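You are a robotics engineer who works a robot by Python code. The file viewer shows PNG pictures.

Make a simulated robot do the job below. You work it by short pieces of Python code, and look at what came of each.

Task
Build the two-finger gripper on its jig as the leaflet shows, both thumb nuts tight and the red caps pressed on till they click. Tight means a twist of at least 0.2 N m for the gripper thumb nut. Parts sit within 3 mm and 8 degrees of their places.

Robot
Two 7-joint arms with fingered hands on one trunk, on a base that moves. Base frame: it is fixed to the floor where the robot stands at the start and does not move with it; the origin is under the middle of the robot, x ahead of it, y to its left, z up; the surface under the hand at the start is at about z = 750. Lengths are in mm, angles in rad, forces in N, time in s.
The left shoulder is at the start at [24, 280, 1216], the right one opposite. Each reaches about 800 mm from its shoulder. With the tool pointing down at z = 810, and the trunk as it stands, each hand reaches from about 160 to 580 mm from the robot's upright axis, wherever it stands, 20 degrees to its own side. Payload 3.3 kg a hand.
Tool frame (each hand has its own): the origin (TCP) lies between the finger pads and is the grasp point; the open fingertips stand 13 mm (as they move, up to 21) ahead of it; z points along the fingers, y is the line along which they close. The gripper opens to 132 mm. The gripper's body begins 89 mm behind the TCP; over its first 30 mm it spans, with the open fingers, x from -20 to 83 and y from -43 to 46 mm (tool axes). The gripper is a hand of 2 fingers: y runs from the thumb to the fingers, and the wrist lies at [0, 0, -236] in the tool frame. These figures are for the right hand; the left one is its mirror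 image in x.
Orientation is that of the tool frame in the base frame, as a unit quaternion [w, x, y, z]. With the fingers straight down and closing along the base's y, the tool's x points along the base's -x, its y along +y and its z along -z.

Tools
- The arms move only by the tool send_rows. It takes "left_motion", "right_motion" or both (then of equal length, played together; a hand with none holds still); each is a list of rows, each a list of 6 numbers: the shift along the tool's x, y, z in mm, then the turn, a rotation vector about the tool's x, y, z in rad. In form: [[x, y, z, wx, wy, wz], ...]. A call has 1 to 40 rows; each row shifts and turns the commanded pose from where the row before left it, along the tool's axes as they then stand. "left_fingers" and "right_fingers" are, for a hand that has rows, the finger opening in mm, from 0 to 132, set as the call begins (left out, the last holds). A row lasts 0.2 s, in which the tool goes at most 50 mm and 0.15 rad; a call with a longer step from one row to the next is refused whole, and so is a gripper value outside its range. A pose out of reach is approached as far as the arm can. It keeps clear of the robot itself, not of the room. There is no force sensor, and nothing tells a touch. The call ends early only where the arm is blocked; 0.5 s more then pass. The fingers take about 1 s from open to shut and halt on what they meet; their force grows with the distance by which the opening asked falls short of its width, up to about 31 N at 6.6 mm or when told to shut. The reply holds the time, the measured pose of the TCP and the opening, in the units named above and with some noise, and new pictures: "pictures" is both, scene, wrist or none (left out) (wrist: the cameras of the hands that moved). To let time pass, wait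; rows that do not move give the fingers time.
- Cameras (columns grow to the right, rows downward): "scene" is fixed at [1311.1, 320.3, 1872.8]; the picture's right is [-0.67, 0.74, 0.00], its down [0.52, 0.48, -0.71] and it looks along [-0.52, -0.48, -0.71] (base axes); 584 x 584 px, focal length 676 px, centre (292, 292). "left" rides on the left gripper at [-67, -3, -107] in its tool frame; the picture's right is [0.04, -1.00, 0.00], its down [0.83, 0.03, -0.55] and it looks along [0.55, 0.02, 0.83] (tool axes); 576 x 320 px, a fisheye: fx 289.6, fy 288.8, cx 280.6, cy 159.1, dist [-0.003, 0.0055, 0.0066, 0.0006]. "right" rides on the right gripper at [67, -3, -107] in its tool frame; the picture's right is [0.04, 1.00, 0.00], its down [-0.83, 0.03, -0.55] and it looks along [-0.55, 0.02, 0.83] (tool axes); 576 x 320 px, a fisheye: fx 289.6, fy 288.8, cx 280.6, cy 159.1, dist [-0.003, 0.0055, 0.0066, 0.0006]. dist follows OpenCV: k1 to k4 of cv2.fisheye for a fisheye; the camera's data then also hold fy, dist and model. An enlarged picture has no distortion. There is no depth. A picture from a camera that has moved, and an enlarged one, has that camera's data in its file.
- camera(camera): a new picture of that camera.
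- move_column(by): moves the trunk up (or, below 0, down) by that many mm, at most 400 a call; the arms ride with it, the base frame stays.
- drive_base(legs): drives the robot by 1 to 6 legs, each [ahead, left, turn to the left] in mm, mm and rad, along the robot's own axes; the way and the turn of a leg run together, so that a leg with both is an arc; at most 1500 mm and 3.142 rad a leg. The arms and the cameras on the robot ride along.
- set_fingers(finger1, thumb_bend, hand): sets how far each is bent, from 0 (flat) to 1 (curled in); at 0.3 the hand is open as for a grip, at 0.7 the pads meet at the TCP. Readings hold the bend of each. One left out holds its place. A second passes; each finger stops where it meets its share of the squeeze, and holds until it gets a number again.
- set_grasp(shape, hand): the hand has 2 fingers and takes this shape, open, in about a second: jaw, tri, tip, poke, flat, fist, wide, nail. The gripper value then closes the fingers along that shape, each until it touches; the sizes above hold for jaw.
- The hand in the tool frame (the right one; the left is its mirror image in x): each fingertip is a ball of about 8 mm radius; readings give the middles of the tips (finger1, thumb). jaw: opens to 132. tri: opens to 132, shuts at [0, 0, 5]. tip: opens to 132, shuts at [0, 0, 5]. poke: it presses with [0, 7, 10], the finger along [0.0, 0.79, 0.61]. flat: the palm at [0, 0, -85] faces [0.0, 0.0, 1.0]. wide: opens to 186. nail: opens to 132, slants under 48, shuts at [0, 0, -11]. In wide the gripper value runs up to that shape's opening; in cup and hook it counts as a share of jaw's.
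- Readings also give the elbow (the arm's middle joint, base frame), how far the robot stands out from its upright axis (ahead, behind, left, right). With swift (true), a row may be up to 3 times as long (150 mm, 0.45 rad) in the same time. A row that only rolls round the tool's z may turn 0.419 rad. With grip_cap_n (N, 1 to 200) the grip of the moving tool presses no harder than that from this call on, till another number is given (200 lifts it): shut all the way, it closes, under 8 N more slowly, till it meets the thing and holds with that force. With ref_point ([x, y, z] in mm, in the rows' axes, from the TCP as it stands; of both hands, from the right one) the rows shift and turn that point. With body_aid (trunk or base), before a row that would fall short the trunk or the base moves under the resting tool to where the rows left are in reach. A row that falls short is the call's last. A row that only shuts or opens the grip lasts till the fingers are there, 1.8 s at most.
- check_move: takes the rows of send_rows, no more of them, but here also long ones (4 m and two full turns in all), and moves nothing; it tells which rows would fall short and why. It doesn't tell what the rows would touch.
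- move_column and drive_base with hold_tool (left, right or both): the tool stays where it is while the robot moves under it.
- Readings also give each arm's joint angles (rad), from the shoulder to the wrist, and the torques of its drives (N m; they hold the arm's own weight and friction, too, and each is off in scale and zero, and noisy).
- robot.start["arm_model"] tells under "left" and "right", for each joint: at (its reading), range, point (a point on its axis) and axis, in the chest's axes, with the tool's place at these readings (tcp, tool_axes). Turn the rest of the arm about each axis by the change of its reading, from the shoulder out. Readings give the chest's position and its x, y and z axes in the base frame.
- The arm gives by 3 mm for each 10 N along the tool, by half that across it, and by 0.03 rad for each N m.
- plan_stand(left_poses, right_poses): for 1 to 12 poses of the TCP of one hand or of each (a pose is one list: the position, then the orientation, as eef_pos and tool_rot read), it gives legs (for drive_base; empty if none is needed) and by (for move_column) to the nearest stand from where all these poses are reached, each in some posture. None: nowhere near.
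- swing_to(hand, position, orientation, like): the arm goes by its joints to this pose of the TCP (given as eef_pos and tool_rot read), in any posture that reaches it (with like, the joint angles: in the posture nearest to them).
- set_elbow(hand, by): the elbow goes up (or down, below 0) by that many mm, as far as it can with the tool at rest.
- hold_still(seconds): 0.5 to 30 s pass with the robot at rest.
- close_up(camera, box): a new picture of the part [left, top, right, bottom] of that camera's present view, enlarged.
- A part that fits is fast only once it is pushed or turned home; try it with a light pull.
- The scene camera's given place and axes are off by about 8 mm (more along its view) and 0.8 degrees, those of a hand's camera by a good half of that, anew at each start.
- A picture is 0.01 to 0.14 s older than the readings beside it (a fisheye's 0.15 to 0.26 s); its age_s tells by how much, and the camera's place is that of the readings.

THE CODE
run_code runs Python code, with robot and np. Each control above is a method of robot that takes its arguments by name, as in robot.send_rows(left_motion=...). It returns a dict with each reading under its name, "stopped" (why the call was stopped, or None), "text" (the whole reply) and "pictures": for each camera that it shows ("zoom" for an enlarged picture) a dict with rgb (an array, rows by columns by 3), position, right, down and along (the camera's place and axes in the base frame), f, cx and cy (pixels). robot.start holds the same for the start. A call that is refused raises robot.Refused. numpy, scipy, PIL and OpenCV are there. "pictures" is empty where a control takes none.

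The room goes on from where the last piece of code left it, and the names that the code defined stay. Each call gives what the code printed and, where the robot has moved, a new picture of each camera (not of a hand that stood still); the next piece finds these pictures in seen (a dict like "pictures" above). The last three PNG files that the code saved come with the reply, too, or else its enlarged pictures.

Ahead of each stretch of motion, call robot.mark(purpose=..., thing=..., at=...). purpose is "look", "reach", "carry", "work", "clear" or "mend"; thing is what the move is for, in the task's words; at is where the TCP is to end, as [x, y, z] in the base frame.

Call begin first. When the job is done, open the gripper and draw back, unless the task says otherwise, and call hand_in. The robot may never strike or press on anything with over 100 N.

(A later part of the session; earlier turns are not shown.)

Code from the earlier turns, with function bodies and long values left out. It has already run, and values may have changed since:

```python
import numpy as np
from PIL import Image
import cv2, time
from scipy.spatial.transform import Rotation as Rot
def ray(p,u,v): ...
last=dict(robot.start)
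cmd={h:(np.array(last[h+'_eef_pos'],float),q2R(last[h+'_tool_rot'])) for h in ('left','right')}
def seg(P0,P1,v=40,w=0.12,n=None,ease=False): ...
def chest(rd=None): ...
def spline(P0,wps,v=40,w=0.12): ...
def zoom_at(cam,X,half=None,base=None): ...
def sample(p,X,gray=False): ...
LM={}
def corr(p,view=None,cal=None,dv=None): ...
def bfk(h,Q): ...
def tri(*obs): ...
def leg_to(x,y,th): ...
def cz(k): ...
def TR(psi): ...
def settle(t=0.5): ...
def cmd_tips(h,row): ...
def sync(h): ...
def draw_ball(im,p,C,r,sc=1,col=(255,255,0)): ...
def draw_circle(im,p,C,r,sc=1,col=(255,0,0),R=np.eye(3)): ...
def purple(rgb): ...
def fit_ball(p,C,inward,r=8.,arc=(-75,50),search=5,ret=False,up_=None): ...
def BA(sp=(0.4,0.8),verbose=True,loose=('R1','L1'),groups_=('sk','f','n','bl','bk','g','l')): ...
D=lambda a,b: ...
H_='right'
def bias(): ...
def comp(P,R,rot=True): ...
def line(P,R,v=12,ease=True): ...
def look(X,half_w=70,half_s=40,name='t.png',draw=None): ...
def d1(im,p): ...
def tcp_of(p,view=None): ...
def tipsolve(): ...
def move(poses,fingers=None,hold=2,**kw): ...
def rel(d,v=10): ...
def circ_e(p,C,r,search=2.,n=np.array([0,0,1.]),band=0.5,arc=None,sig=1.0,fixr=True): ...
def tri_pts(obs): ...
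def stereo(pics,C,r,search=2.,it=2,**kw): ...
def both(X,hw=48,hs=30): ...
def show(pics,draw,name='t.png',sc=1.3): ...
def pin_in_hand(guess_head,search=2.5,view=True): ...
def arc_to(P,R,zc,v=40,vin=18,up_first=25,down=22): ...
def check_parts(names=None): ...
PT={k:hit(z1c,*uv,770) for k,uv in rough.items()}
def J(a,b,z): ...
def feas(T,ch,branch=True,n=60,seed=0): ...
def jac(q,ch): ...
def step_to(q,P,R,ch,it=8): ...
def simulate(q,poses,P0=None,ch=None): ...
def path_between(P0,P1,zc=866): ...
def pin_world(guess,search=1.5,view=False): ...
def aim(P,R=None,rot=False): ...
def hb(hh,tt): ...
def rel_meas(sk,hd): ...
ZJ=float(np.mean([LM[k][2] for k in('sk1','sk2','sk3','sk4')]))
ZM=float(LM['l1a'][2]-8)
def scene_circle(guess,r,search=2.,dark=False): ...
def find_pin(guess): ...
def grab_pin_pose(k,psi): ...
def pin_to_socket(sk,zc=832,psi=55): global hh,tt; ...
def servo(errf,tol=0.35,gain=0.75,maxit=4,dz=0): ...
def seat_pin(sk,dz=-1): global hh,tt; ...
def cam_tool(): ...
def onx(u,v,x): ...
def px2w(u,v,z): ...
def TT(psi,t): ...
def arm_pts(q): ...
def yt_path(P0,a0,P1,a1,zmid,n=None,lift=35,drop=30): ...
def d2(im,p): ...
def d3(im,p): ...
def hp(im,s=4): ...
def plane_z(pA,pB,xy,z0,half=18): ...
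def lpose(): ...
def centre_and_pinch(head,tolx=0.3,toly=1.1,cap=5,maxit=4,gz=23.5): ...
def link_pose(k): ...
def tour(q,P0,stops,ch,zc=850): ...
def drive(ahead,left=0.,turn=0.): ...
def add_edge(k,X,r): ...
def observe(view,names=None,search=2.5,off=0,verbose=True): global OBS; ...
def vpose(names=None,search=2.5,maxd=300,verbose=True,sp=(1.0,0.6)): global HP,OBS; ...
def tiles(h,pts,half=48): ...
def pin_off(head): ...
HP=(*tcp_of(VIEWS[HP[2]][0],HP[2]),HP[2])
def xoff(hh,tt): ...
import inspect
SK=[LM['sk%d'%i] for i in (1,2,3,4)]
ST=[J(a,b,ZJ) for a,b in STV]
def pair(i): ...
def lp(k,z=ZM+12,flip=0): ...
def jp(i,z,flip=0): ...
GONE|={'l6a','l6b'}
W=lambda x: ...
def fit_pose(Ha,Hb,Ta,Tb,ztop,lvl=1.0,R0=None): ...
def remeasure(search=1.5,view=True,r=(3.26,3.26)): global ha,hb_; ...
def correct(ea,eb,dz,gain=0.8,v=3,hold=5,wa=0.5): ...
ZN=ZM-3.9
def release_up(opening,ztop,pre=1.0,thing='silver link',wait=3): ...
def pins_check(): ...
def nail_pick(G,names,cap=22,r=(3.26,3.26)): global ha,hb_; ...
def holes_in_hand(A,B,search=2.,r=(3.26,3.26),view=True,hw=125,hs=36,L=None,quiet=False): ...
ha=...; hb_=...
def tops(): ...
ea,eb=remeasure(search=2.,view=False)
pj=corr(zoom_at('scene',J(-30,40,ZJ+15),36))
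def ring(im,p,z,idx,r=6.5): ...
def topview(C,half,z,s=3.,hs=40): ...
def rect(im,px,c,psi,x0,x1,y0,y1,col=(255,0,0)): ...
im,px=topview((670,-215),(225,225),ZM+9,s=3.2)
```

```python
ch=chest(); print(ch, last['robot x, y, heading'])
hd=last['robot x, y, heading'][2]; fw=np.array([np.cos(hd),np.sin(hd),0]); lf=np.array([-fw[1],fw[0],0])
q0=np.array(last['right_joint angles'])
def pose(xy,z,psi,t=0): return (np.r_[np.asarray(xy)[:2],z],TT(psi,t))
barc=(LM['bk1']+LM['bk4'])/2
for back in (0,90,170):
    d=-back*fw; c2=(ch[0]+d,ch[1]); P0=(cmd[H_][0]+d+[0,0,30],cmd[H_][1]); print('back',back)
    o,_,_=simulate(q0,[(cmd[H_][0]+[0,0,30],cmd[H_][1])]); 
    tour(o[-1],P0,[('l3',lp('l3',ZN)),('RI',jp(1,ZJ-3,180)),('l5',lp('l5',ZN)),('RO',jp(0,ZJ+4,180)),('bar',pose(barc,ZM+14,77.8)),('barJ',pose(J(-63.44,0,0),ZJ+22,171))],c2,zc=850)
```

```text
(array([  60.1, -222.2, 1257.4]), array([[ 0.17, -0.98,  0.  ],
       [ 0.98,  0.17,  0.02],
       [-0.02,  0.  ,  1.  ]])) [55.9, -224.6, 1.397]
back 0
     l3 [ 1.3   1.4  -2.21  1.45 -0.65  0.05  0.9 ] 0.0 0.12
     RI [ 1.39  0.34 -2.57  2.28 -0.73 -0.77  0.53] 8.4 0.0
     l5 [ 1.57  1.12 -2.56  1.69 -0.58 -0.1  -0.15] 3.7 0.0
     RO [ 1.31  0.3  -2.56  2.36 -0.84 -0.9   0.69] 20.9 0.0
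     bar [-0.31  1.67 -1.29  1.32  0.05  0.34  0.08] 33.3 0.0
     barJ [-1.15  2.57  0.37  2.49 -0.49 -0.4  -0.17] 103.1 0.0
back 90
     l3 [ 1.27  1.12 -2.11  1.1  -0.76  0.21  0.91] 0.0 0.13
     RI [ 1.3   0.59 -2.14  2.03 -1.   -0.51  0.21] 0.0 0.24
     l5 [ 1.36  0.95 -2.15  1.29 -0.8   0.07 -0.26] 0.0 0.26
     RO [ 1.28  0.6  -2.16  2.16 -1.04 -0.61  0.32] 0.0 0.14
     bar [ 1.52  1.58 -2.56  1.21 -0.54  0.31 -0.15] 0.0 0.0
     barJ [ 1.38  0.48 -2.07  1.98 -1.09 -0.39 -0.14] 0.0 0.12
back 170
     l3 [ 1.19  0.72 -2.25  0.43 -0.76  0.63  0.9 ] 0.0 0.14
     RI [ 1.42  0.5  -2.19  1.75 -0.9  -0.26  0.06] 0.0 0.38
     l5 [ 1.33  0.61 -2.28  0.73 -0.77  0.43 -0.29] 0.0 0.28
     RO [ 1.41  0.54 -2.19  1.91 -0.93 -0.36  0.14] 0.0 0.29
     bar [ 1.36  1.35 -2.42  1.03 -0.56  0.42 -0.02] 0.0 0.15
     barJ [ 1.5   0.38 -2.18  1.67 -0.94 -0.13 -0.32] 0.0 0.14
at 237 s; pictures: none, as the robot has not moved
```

```python
gAp=LM['gA1']+(LM['gA2']-LM['gA1'])*.45; gBp=LM['gB1']+(LM['gB2']-LM['gB1'])*.45
for back,side in ((120,0),(145,0),(145,-30),(170,-30)):
    d=-back*fw+side*lf; c2=(ch[0]+d,ch[1]); P0=(cmd[H_][0]+d+[0,0,30],cmd[H_][1]); print('back',back,side)
    o,_,_=simulate(q0,[(cmd[H_][0]+[0,0,30],cmd[H_][1])]); 
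    tour(o[-1],P0,[('l3',lp('l3',ZN)),('RI',jp(1,ZJ-3,180)),('l5',lp('l5',ZN)),('RO',jp(0,ZJ+4,180)),('bar',pose(barc,ZM+14,77.8)),('barJ',pose(J(-63.44,0,0),ZJ+22,171)),
       ('l1',lp('l1',ZN,180)),('ROt',jp(0,ZJ+17,180)),('l2',lp('l2',ZN)),('LOt',jp(3,ZJ+17)),('gB',pose(gBp,ZN,141.2)),('LI',jp(2,ZJ+20)),('nA',pose(LM['nA'],ZM+14,60)),('capD',pose(PT['capD'],ZM+14,30,10))],c2,zc=850)
```

```text
back 120 0
     l3 [ 1.26  1.01 -2.11  0.93 -0.78  0.3   0.89] 0.0 0.13
     RI [ 1.36  0.56 -2.16  1.94 -0.96 -0.42  0.15] 0.0 0.35
     l5 [ 1.37  0.84 -2.19  1.12 -0.79  0.17 -0.26] 0.0 0.36
     RO [ 1.34  0.58 -2.17  2.07 -0.99 -0.51  0.25] 0.0 0.25
     bar [ 1.48  1.49 -2.55  1.16 -0.53  0.35 -0.08] 0.0 0.02
     barJ [ 1.45  0.44 -2.14  1.87 -1.   -0.29 -0.2 ] 0.0 0.07
     l1 [ 1.29  1.48 -2.57  1.13 -0.31  0.4  -1.54] 0.0 0.0
     ROt [ 1.35  0.6  -2.12  2.12 -1.06 -0.51  0.28] 0.0 0.05
     l2 [ 1.05  1.26 -2.24  0.77 -0.46  0.58  1.63] 0.0 0.17
     LOt [ 1.42  0.48 -2.06  1.58 -1.01 -0.14  2.21] 0.0 0.29
     gB [ 0.94  0.98 -2.57  0.3  -0.02  0.93 -0.58] 9.1 0.0
     LI [ 1.22 -0.04 -1.35  0.03 -1.46 -0.26  1.18] 98.3 0.0
     nA [ 0.3   1.22 -0.34  0.03 -1.35  0.03 -1.07] 129.6 0.0
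     capD [ 1.03  0.8  -2.57  0.08 -0.31  0.98  1.1 ] 67.6 0.0
back 145 0
     l3 [ 1.24  0.89 -2.14  0.73 -0.8   0.41  0.87] 0.0 0.14
     RI [ 1.39  0.53 -2.18  1.85 -0.92 -0.34  0.11] 0.0 0.39
     l5 [ 1.36  0.74 -2.23  0.95 -0.78  0.28 -0.27] 0.0 0.33
     RO [ 1.39  0.56 -2.19  2.   -0.95 -0.43  0.2 ] 0.0 0.33
     bar [ 1.42  1.42 -2.49  1.11 -0.54  0.38 -0.04] 0.0 0.07
     barJ [ 1.49  0.41 -2.17  1.78 -0.96 -0.21 -0.26] 0.0 0.09
     l1 [ 1.3   1.42 -2.57  1.09 -0.33  0.42 -1.51] 0.0 0.0
     ROt [ 1.42  0.57 -2.18  2.04 -0.98 -0.42  0.23] 0.0 0.01
     l2 [ 1.03  1.17 -2.24  0.64 -0.48  0.65  1.64] 0.0 0.26
     LOt [ 1.44  0.43 -2.08  1.45 -0.99 -0.06  2.15] 0.0 0.26
     gB [ 0.95  0.87 -2.57  0.22 -0.27  1.04 -0.78] 47.8 0.0
     LI [ 1.26 -0.06 -1.58  0.03 -1.47 -0.02  1.22] 84.4 0.0
     nA [ 0.42  1.15 -0.51  0.03 -1.28  0.06 -1.  ] 117.7 0.0
     capD [ 1.05  0.75 -2.57  0.03 -0.35  1.01  1.07] 84.7 0.0
back 145 -30
     l3 [ 1.28  0.94 -2.11  0.93 -0.81  0.28  0.96] 0.0 0.14
     RI [ 1.39  0.43 -2.16  1.83 -0.95 -0.33  0.19] 0.0 0.38
     l5 [ 1.38  0.72 -2.22  1.06 -0.8   0.21 -0.19] 0.0 0.35
     RO [ 1.38  0.45 -2.17  1.97 -0.98 -0.42  0.29] 0.0 0.35
     bar [ 1.53  1.48 -2.5   1.28 -0.61  0.24 -0.04] 0.0 0.06
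     barJ [ 1.47  0.32 -2.14  1.74 -0.99 -0.2  -0.19] 0.0 0.11
     l1 [ 1.42  1.49 -2.57  1.26 -0.44  0.27 -1.55] 0.0 0.0
     ROt [ 1.39  0.47 -2.13  2.01 -1.04 -0.42  0.32] 0.0 0.06
     l2 [ 1.17  1.27 -2.25  0.92 -0.55  0.45  1.64] 0.0 0.25
     LOt [ 1.42  0.35 -2.04  1.42 -1.03 -0.07  2.2 ] 0.0 0.31
     gB [ 1.04  0.91 -2.48  0.34 -0.33  0.87 -0.8 ] 0.0 0.0
     LI [ 1.37  0.43 -1.96  1.59 -1.1  -0.2   2.27] 0.0 0.03
     nA [ 1.57  1.75 -2.47  1.47 -0.67  0.08  0.1 ] 0.0 0.1
     capD [ 1.04  0.74 -2.57  0.03 -0.32  0.97  1.17] 56.5 0.0
back 170 -30
     l3 [ 1.26  0.81 -2.14  0.72 -0.82  0.4   0.94] 0.0 0.14
     RI [ 1.42  0.4  -2.19  1.73 -0.92 -0.25  0.14] 0.0 0.38
     l5 [ 1.36  0.61 -2.27  0.87 -0.78  0.34 -0.2 ] 0.0 0.29
     RO [ 1.42  0.43 -2.19  1.89 -0.95 -0.34  0.24] 0.0 0.3
     bar [ 1.49  1.4  -2.47  1.22 -0.61  0.28  0.01] 0.0 0.09
     barJ [ 1.5   0.28 -2.18  1.63 -0.94 -0.12 -0.25] 0.0 0.11
     l1 [ 1.42  1.42 -2.57  1.21 -0.44  0.3  -1.5 ] 0.0 0.0
     ROt [ 1.44  0.45 -2.17  1.93 -0.98 -0.34  0.27] 0.0 0.02
     l2 [ 1.15  1.19 -2.23  0.8  -0.58  0.51  1.64] 0.0 0.32
     LOt [ 1.42  0.3  -2.06  1.26 -1.02  0.01  2.13] 0.0 0.32
     gB [ 1.02  0.84 -2.57  0.23 -0.27  0.97 -0.72] 15.0 0.0
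     LI [ 1.21 -0.15 -1.65  0.03 -1.35  0.01  1.31] 72.7 0.0
     nA [ 0.58  1.17 -0.51  0.03 -1.39 -0.11 -0.98] 114.7 0.0
     capD [ 1.12  0.73 -2.57  0.13 -0.36  0.9   1.14] 69.3 0.0
at 237 s; pictures: none, as the robot has not moved
```

```python
G=lp('l3',ZN); back=130
robot.mark(purpose='reach',thing='silver link',at=[float(x) for x in G[0]])
pre=np.r_[(G[0]+back*fw+5*lf)[:2],822]
move(spline(cmd[H_],[(cmd[H_][0]+[25,5,14],TR(18)),(pre+[-60,-10,12],TR(32)),(pre,G[1])],v=45),fingers=24,hold=0)
drive(-back,-5)
print(cmd[H_][0]-G[0],np.degrees(Rot.from_matrix(cmd[H_][1]@G[1].T).as_rotvec()))
move(seg(cmd[H_],(G[0]+[0,0,22],G[1]),v=22)+[(G[0]+[0,0,12],G[1])],hold=6); vpose(search=4,sp=(3,1)); print('err',G[1].T@(HP[0]-G[0]))
```

```text
t 238.8 open 23.3 q [ 1.49  1.13 -2.1   1.13 -0.99  0.22  0.87] read-cmd [ 1.83 -0.61 -1.5 ]
base [34.5, -358.4, 1.401] None sync [ 675.59 -125.27  820.9 ] read [ 675.3 -124.   820.7]
[ 0.48 -2.37 61.98] [ 0.08 -0.04  0.09]
t 243.4 open 23.3 q [ 1.31  1.03 -2.09  0.99 -0.85  0.26  0.89] read-cmd [ 0.29 -0.31 -0.12]
R80 l5a:0.04 l5b:0.05 gA2:0.01 l3a:0.08 l3b:0.08 gB1:0.03 | P [ 674.31 -122.43  772.47] P-cmd [-0.8   0.46  1.55] rot [0.05 0.04 0.13]
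err [  0.41   0.83 -13.55]
at 243 s; pictures: scene, right, left, 1675_zoom.png, 1676_zoom.png, 1677_zoom.png
```

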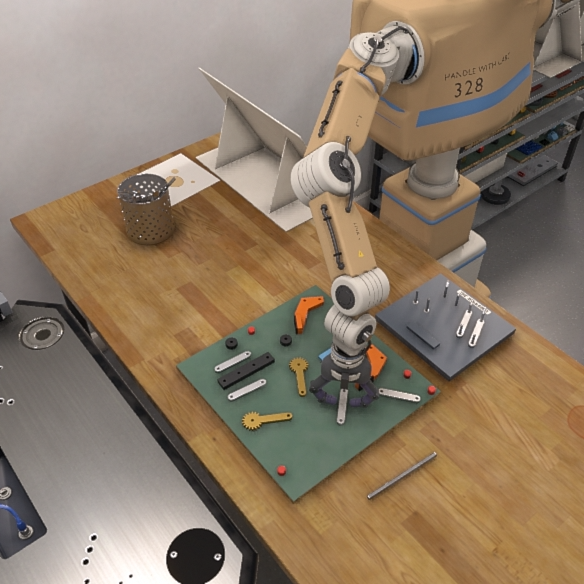

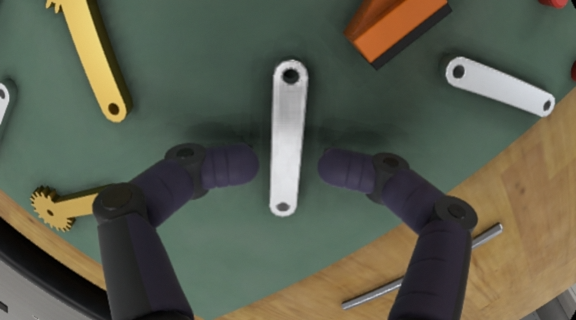

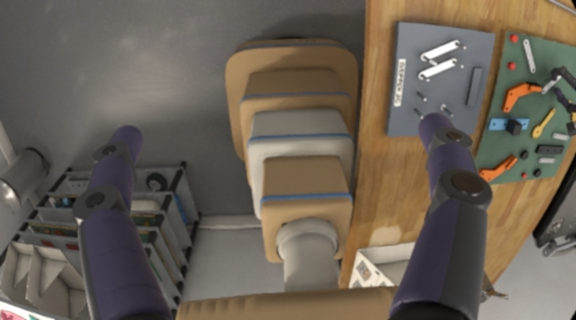

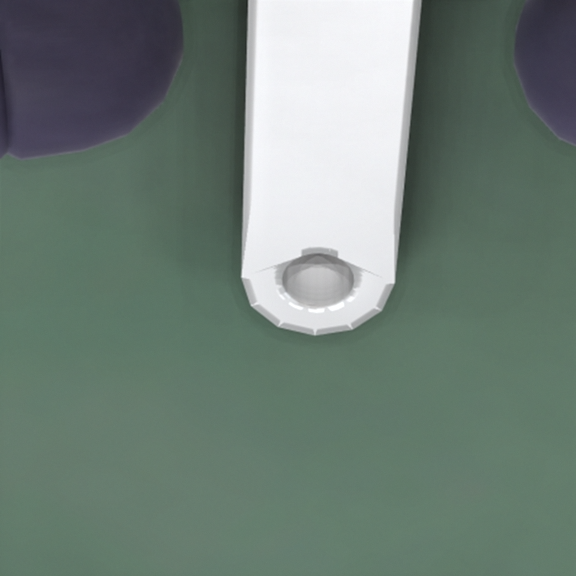

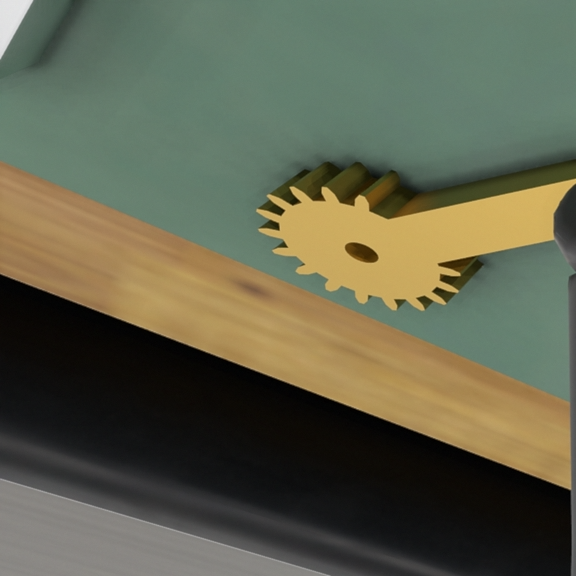

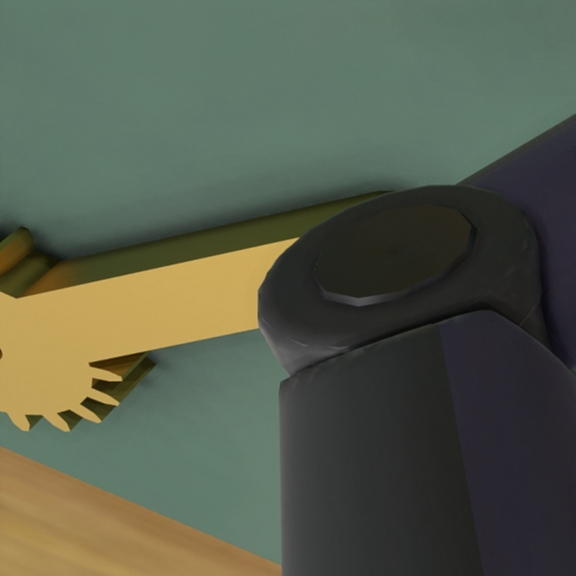

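```python
pins_check()
nail_pick(G,['l3a','l3b'])
assert abs(ha[2]-hb_[2])<1. and abs(ha[2]+11.6)<1.2
Ta,Tb=LM['tp2'],ST[1]
def carry_to(ztop,zc=836,bias=(0,0,0),zend=ZJ+5,thing='silver link',lift=24,v=36,down=14):
    P_,R_=fit_pose(ha,hb_,Ta,Tb,ztop); print(P_)
    robot.mark(purpose='carry',thing=thing,at=[float(x) for x in np.r_[P_[:2],zend]])
    p0,R0=cmd[H_]
    lf_=seg((p0,R0),(p0+[0,0,lift],R0),v=8); sv=cmd[H_]; cmd[H_]=lf_[-1]
    path=lf_+arc_to(P_+np.array(bias),R_,zc,v=v,vin=14,up_first=10,down=down); cmd[H_]=sv
    o,w,mm=simulate(np.array(last['right_joint angles']),path); print(len(path),o[-1],round(w,2),round(mm,2)); assert w<1
    move(path,hold=7)
carry_to(ZJ+37.2+5+8,bias=(0.3,0,-0.8)); ea,eb=remeasure(search=2.5)
```

```text
pin 1 [-0.29  0.07] 0.68
  pin 2 [-0.03  0.13] 0.76
  pin 3 [-0.01 -0.13] 0.64
  pin 4 [-0.07  0.14] 0.82
t 244.7 open 24.1 q [ 1.26  1.   -2.08  0.93 -0.81  0.28  0.89] read-cmd [0.9  0.07 2.53]
t 246.5 open 11.3 q [ 1.26  1.   -2.08  0.93 -0.81  0.28  0.89] read-cmd [ 0.6  -0.33  0.23]
t 247.4 open 9.9 q [ 1.26  1.   -2.08  0.93 -0.81  0.28  0.89] read-cmd [0.2  0.07 0.03]
R81 l5a:0.02 l5b:0.03 gA2:0.06 gB1:0.04 gB2:0.06 | P [ 675.09 -122.84  758.84] P-cmd [-0.5   0.33  1.48] rot [0.08 0.04 0.11]
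[[0.3, 11.5, -12.1], [0.2, -13.7, -11.9]] 9.9
  fit -0s cost 1.1 [0.5, 0.99, 0.74, 0.94] in hand [ 35.08  -1.1  -12.12] [-34.92  -1.03 -12.15]
[ 324.23 -127.7   808.97]
23 [ 1.47  0.56 -2.12  2.03 -1.05 -0.35  0.25] 0.0 0.38
t 253.5 open 9.2 q [ 1.48  0.57 -2.12  2.06 -1.06 -0.35  0.28] read-cmd [-0.63 -0.1   1.13]
R82 ts1:0.05 ts3:0.03 tp1:0.03 tp3:0.02 tp4:0.01 | P [ 323.68 -127.81  809.79] P-cmd [-0.85 -0.11  1.62] rot [-0.06  0.07  0.08]
  fit -1s cost 1.0 [0.6, 0.97, 0.47, 0.72] in hand [ 34.85  -0.79 -11.17] [-35.15  -0.77 -11.63]
  err a [-0.84 -0.21] b [-0.94 -0.19] tops over jig 50.1 50.5
at 254 s; pictures: scene, right, t.png
```

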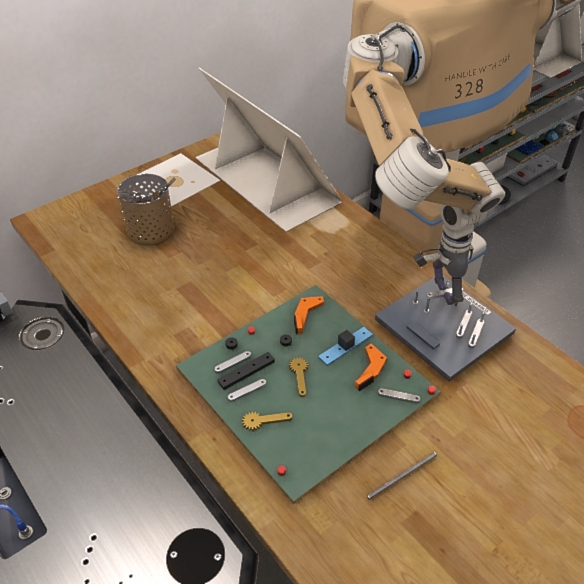

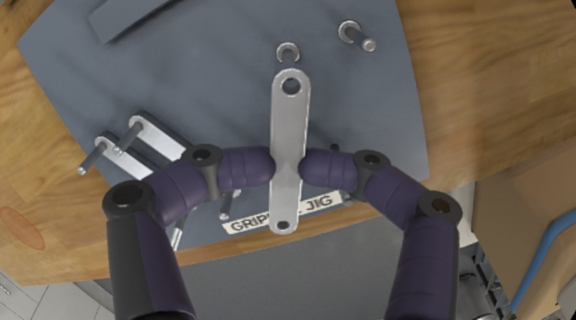

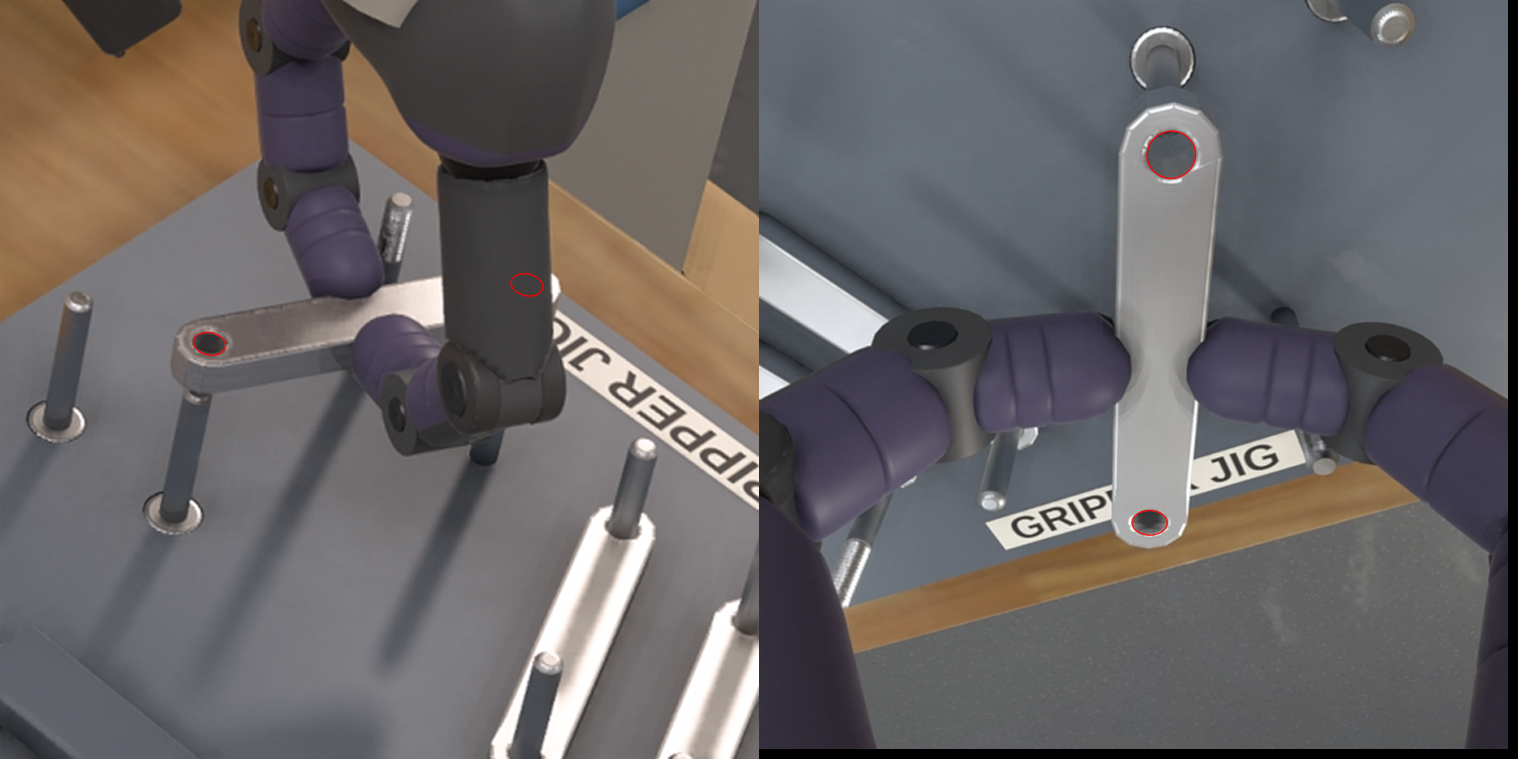

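```python
GONE.add('tp2')
def thread(stage1,stage2,final,tol=0.6,g0=1.1,wa=0.5):
    """stage1: mean top height just above the first post; stage2: both posts in; final: release height"""
    global ea,eb
    correct(ea,eb,stage1-np.mean(tops()),gain=g0,v=2.2); ea,eb=remeasure(search=2.,view=False)
    for i in range(2):
        if max(np.linalg.norm(ea[:2]),np.linalg.norm(eb[:2]))<tol+0.15: break
        correct(ea,eb,-0.3,gain=0.65); ea,eb=remeasure(search=2.,view=False)
    else:
        if max(np.linalg.norm(ea[:2]),np.linalg.norm(eb[:2]))>=tol+0.3: remeasure(); raise RuntimeError('not aligned')
    correct(ea,eb,stage2-np.mean(tops()),gain=0.5,v=2.,wa=wa); ea,eb=remeasure(search=3.)
    if abs(tops()[0]-tops()[1])>2.5 or np.mean(tops())>stage2+2: raise RuntimeError('pitched or held up')
    if final is not None:
        correct(ea,eb,final-np.mean(tops()),gain=0.5,v=3.,hold=4,wa=wa); ea,eb=remeasure(search=2.)
thread(46.2,35,9.0,wa=0.)
```

```text
t 255.2 open 9.2 q [ 1.48  0.57 -2.12  2.05 -1.05 -0.36  0.26] read-cmd [ 0.29 -0.22  1.72]
R83 ts1:0.02 ts3:0.02 tp1:0.02 tp3:0.01 tp4:0.01 | P [ 324.43 -127.17  806.11] P-cmd [-1.09  0.31  2.03] rot [0.02 0.14 0.11]
  fit -1s cost 0.2 [0.58, 0.89, 0.31, 0.71] in hand [ 34.85  -0.78 -11.27] [-35.15  -0.77 -11.63]
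  err a [-0.09  0.41] b [-0.19  0.43] tops over jig 46.4 46.9
t 258.3 open 9.2 q [ 1.44  0.56 -2.13  2.01 -1.03 -0.37  0.23] read-cmd [-1.1  -0.7  -0.22]
R84 ts1:0.04 ts3:0.06 tp1:0.03 tp3:0.02 tp4:0.03 | P [ 324.26 -127.19  794.26] P-cmd [-1.34  0.51  1.83] rot [0.01 0.06 0.13]
  fit -1s cost 0.9 [0.47, 0.61, 0.47, 0.78] in hand [ 34.67  -0.61 -11.81] [-35.32  -0.61 -11.41]
  err a [-0.51  0.34] b [-0.6   0.37] tops over jig 35.1 34.8
t 261.2 open 9.1 q [ 1.38  0.54 -2.17  1.92 -0.95 -0.4   0.16] read-cmd [-0.8   0.5   0.34]
R85 ts1:0.05 ts2:0.08 ts3:0.05 tp1:0.04 tp3:0.04 tp4:0.05 | P [ 324.77 -127.34  767.34] P-cmd [-1.12  0.55  0.88] rot [-0.05  0.09  0.12]
  fit -1s cost 1.3 [0.4, 0.44, 0.44, 0.61] in hand [ 34.78  -0.85 -10.98] [-35.21  -0.6  -11.54]
  err a [0.23 0.33] b [0.01 0.17] tops over jig 7.4 8.0
at 261 s; pictures: scene, right, t.png
```

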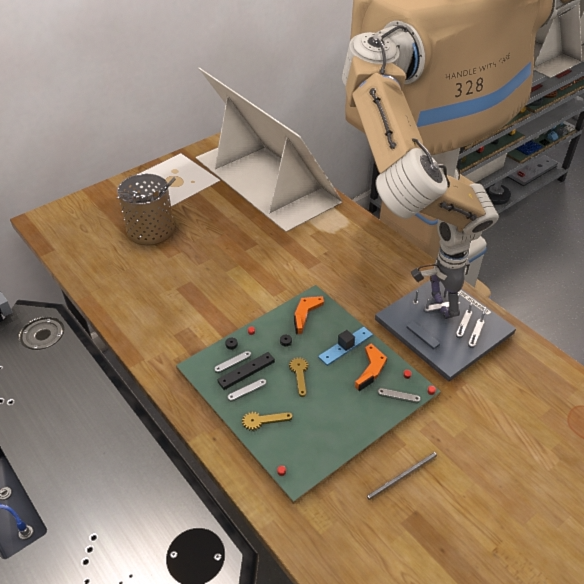

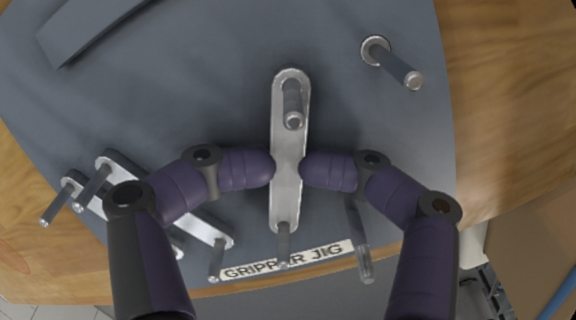

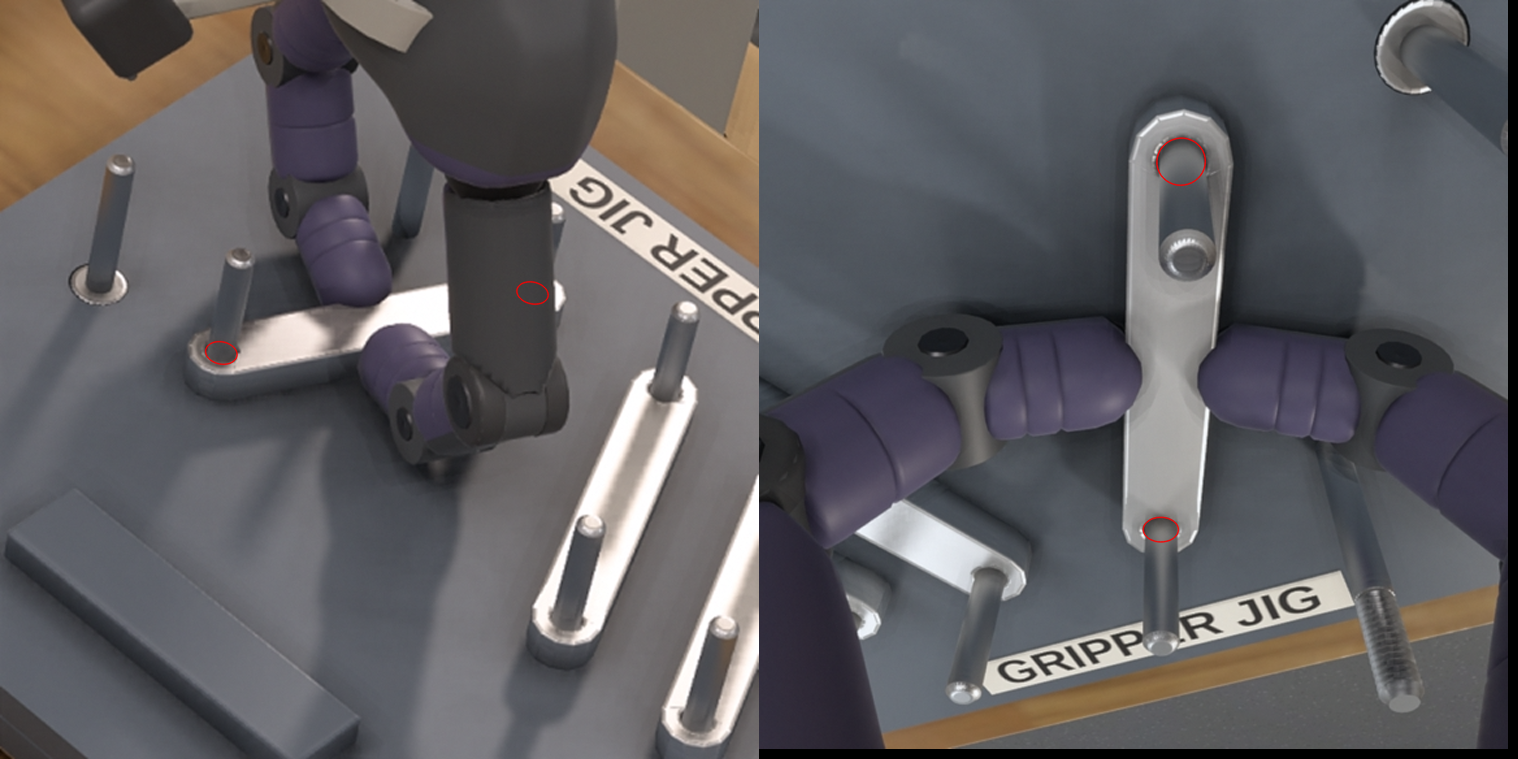

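```python
release_up(20,824,pre=1.8)
for k,g in (('capB',(526,-75)),('capC',(526,-16)),('capA',(657,-392)),('capD',(858,-114))):
    C,fr=scene_circle(np.r_[g,ZM+12.4],7.2,4); print(k,C,fr); PT[k]=C
c,a=link_pose('l5'); u=np.array([np.cos(np.radians(a)),np.sin(np.radians(a)),0]); print('capB along',(PT['capB']-c)@u,'lateral',(PT['capB']-c)@np.cross([0,0,1.],u))
G=lp('l5',ZN)
robot.mark(purpose='reach',thing='silver link',at=[float(x) for x in G[0]])
move(arc_to(G[0]+[0.6,-0.4,12],G[1],838,v=45,vin=14,up_first=8),hold=6); vpose(); print(last['right_fingertips'],last['right_opening'],'err',G[1].T@(HP[0]-G[0]))
show(both(PT['capB'],hw=70,hs=30),lambda im,p:draw_circle(im,p,PT['capB'],7.2,1.3))
```

```text
t 263.9 open 19.9 q [ 1.52  0.58 -2.11  2.1  -1.09 -0.33  0.31] read-cmd [-1.6 -0.2  0.1]
capB [527.32 -73.68 775.22] 0.3888888888888889
capC [527.74 -14.63 775.22] 0.3888888888888889
capA [ 657.97 -390.89  775.22] 0.3888888888888889
capD [ 859.76 -113.16  775.22] 0.3888888888888889
capB along 9.275489189388688 lateral 54.5400635412458
t 267.5 open 19.9 q [ 1.41  0.84 -2.19  1.15 -0.83  0.17 -0.25] read-cmd [-0.18 -0.37 -1.92]
R86 fB2:0.02 fB1:0.05 l5a:0.08 | P [579.82 -56.33 769.41] P-cmd [-0.56  0.21 -1.51] rot [-0.27 -0.06 -0.05]
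[[0.2, 18.4, -11.4], [-0.7, -18.1, -11.8]] 19.9 err [  0.19   0.06 -10.49]
at 268 s; pictures: scene, right, t.png
```

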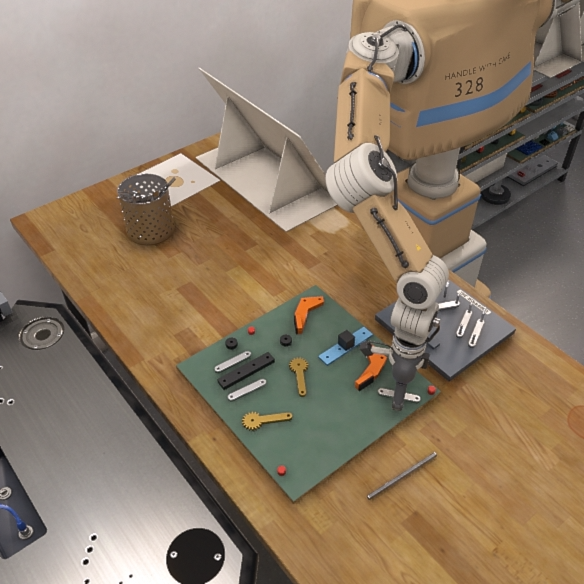

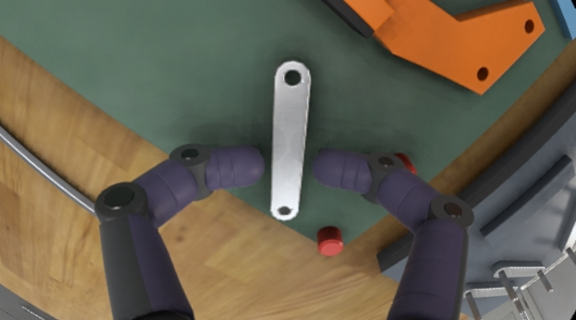

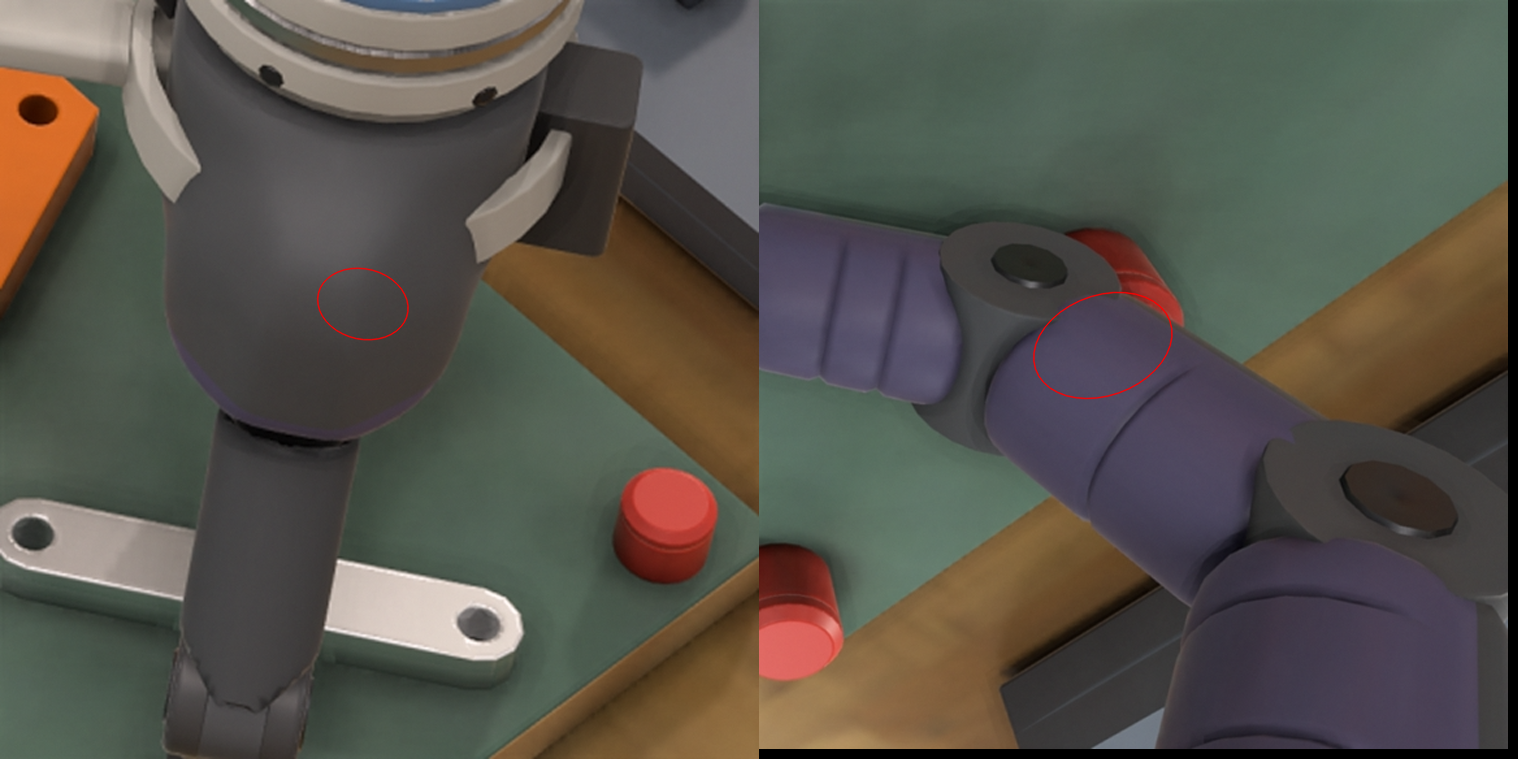

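```python
pw=both(PT['capB'],hw=70,hs=30)[1]; P,R,_=HP
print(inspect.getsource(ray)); 
def tool_plane(p,uv,x):
    d=ray(p,np.array(uv,float)); o=R.T@(p['position']-P); d=R.T@d; return o+d*(x-o[0])/d[0]
for nm,uv in (('hub',(1030,266)),('outer',(1120,285)),('bottom',(1000,222)),('inner',(940,250))):
    print(nm,tool_plane(pw,((uv[0]-759)/1.3,uv[1]/1.3),10.))
# cap C by stereo: top flat and outline
for r_ in (6.0,7.3):
  for z in (12,13,14):
    pics=both(np.r_[526.5,-15.5,ZM+z]); print(r_,z,stereo(pics,np.r_[526.5,-15.5,ZM+z],r_,2.5))
```

```text
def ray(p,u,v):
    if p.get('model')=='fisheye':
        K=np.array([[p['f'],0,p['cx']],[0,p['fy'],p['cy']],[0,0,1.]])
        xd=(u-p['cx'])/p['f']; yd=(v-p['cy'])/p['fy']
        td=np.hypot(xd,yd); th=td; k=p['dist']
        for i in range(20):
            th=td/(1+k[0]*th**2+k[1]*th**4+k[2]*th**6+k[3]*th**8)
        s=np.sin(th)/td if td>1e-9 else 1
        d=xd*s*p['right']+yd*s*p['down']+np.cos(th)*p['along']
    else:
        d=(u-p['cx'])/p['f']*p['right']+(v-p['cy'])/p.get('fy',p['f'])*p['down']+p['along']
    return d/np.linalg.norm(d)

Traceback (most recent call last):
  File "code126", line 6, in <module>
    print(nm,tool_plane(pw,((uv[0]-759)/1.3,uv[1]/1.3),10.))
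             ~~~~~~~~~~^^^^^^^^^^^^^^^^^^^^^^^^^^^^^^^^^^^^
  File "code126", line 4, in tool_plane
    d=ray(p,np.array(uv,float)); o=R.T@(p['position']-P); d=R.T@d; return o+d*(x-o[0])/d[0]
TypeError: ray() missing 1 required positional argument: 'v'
at 268 s; pictures: 1800_zoom.png, 1802_zoom.png
```

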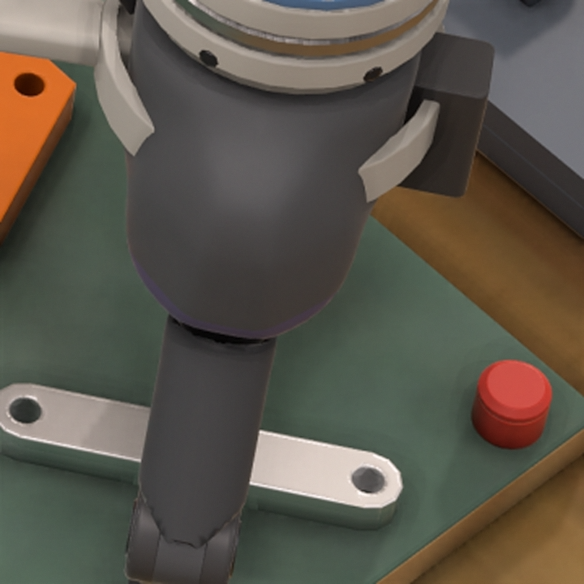

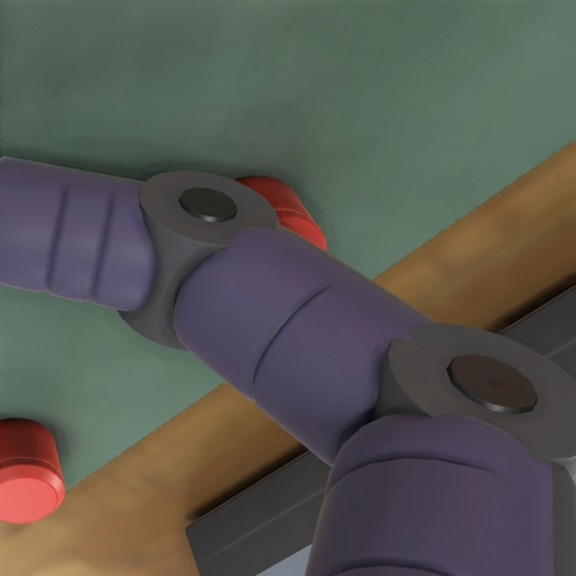

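```python
def tool_plane(p,uv,x):
    P,R,_=HP; d=ray(p,*uv); o=R.T@(p['position']-P); d=R.T@d; return o+d*(x-o[0])/d[0]
for nm,uv in (('hub',(1030,266)),('outer',(1120,285)),('bottom',(1000,222)),('inner',(940,250))):
    print(nm,tool_plane(pw,((uv[0]-759)/1.3,uv[1]/1.3),9.))
pics=both(np.r_[526.5,-15.5,ZM+13])
for r_ in (5.7,6.0,6.3):
  for z in (12,14):
    print(r_,z,stereo(pics,np.r_[526.5,-15.5,ZM+z],r_,2.5))
C,_,_=stereo(pics,np.r_[526.5,-15.5,ZM+13],6.0,2.5)
show(pics,lambda im,p:[draw_circle(im,p,C,6.0,1.3),draw_circle(im,p,np.r_[C[:2],ZM],7.3,1.3)])
```

```text
hub [  9.    38.26 -18.43]
outer [  9.    45.51 -20.95]
bottom [  9.    37.67 -11.02]
inner [  9.    30.62 -16.33]
5.7 12 (array([526.44, -15.35, 774.89]), 0.08, [0.64, 0.72])
5.7 14 (array([526.41, -15.37, 774.86]), 0.06, [0.64, 0.72])
6.0 12 (array([526.14, -15.44, 774.95]), 0.13, [0.62, 0.78])
6.0 14 (array([526.15, -15.44, 774.97]), 0.13, [0.6, 0.74])
6.3 12 (array([526.2 , -15.14, 774.93]), 0.37, [0.6, 0.44])
6.3 14 (array([525.63, -15.13, 774.6 ]), 0.0, [0.43, 0.57])
at 268 s; pictures: t.png
```

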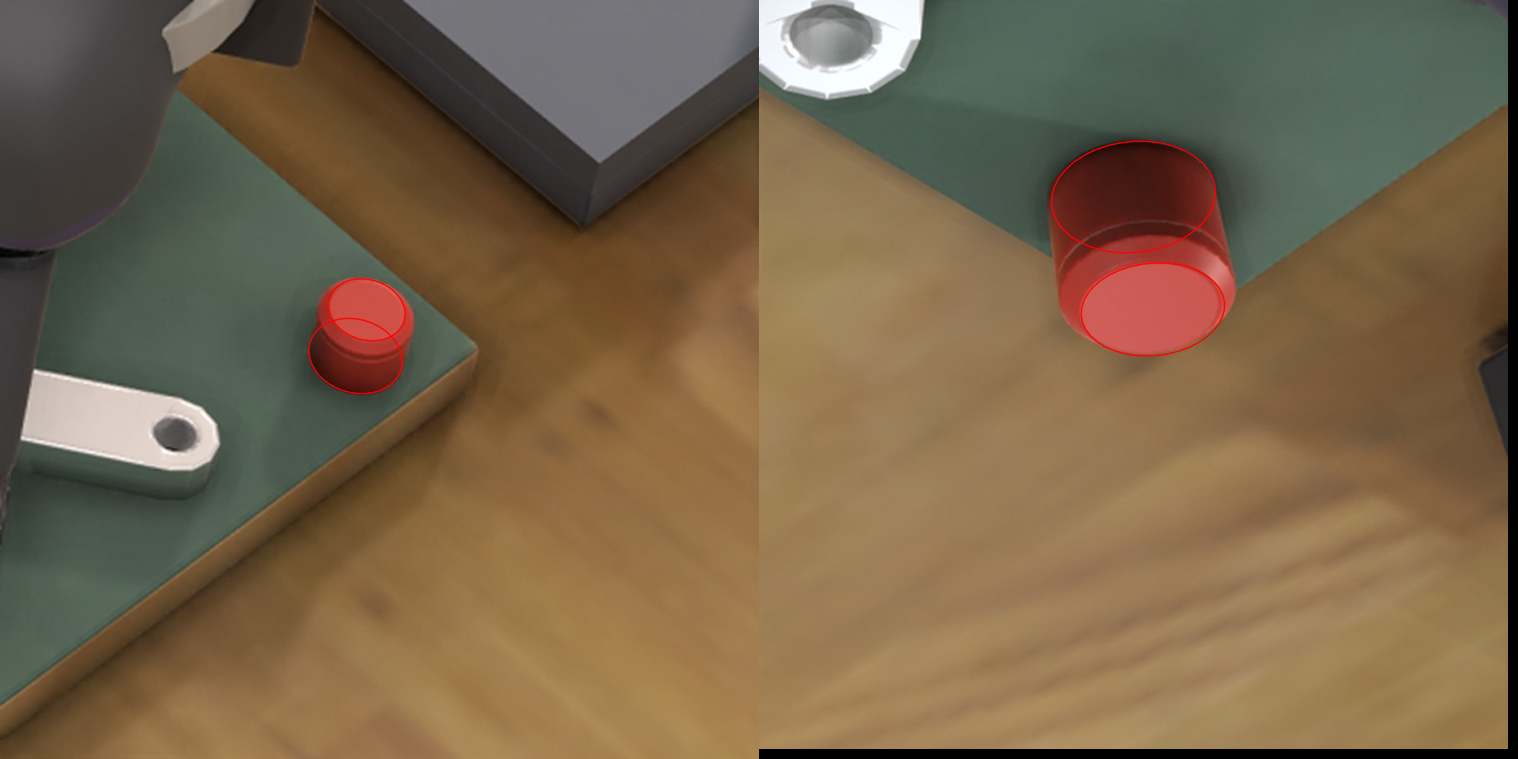

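```python
add_edge('capC',[526.35,-15.4,774.9],5.8)
for k in('capA','capD'):
    C,fr=scene_circle(PT[k]+[-1.4,-.75,-.32],5.8,1.5); print(k,C,fr); add_edge(k,C,5.8)
pins_check()
nail_pick(G,['l5a','l5b'])
assert abs(ha[2]-hb_[2])<1. and abs(ha[2]+11.8)<1.2
Ta,Tb=LM['tp1'],ST[0]
carry_to(ZJ+50+5+8,zc=840,bias=(0.8,-0.2,-1.0),down=10); ea,eb=remeasure(search=2.5)
```

```text
capA [ 656.38 -392.55  774.9 ] 0.3888888888888889
capD [ 858.86 -114.07  774.9 ] 0.6388888888888888
  pin 1 [0.47 0.28] 0.49
  pin 2 [-1.69 -1.85] 0.49
  pin 3 [-0.01 -0.13] 0.65
  pin 4 [-0.07  0.15] 0.81
t 269.0 open 19.9 q [ 1.37  0.82 -2.19  1.11 -0.81  0.18 -0.26] read-cmd [ 1.72  0.23 -1.13]
t 270.9 open 10.8 q [ 1.38  0.82 -2.19  1.11 -0.81  0.18 -0.26] read-cmd [ 1.42  0.13 -0.23]
t 271.8 open 8.5 q [ 1.38  0.82 -2.19  1.11 -0.81  0.18 -0.26] read-cmd [ 1.42  0.13 -0.13]
R87 fB2:0.01 fB1:0.01 | P [580.43 -56.67 760.83] P-cmd [ 0.05 -0.13  0.4 ] rot [-0.26  0.1   0.  ]
[[0.0, 12.3, -10.8], [0.1, -12.8, -12.8]] 8.5
  fit all cost 0.8 [1.0, 1.0, 0.99, 0.85] in hand [34.34 -0.5  -9.65] [-35.67  -0.48  -9.99]
Traceback (most recent call last):
  File "code128", line 6, in <module>
    assert abs(ha[2]-hb_[2])<1. and abs(ha[2]+11.8)<1.2
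           ^^^^^^^^^^^^^^^^^^^^^^^^^^^^^^^^^^^^^^^^^^^^
AssertionError
at 272 s; pictures: scene, right, t.png
```

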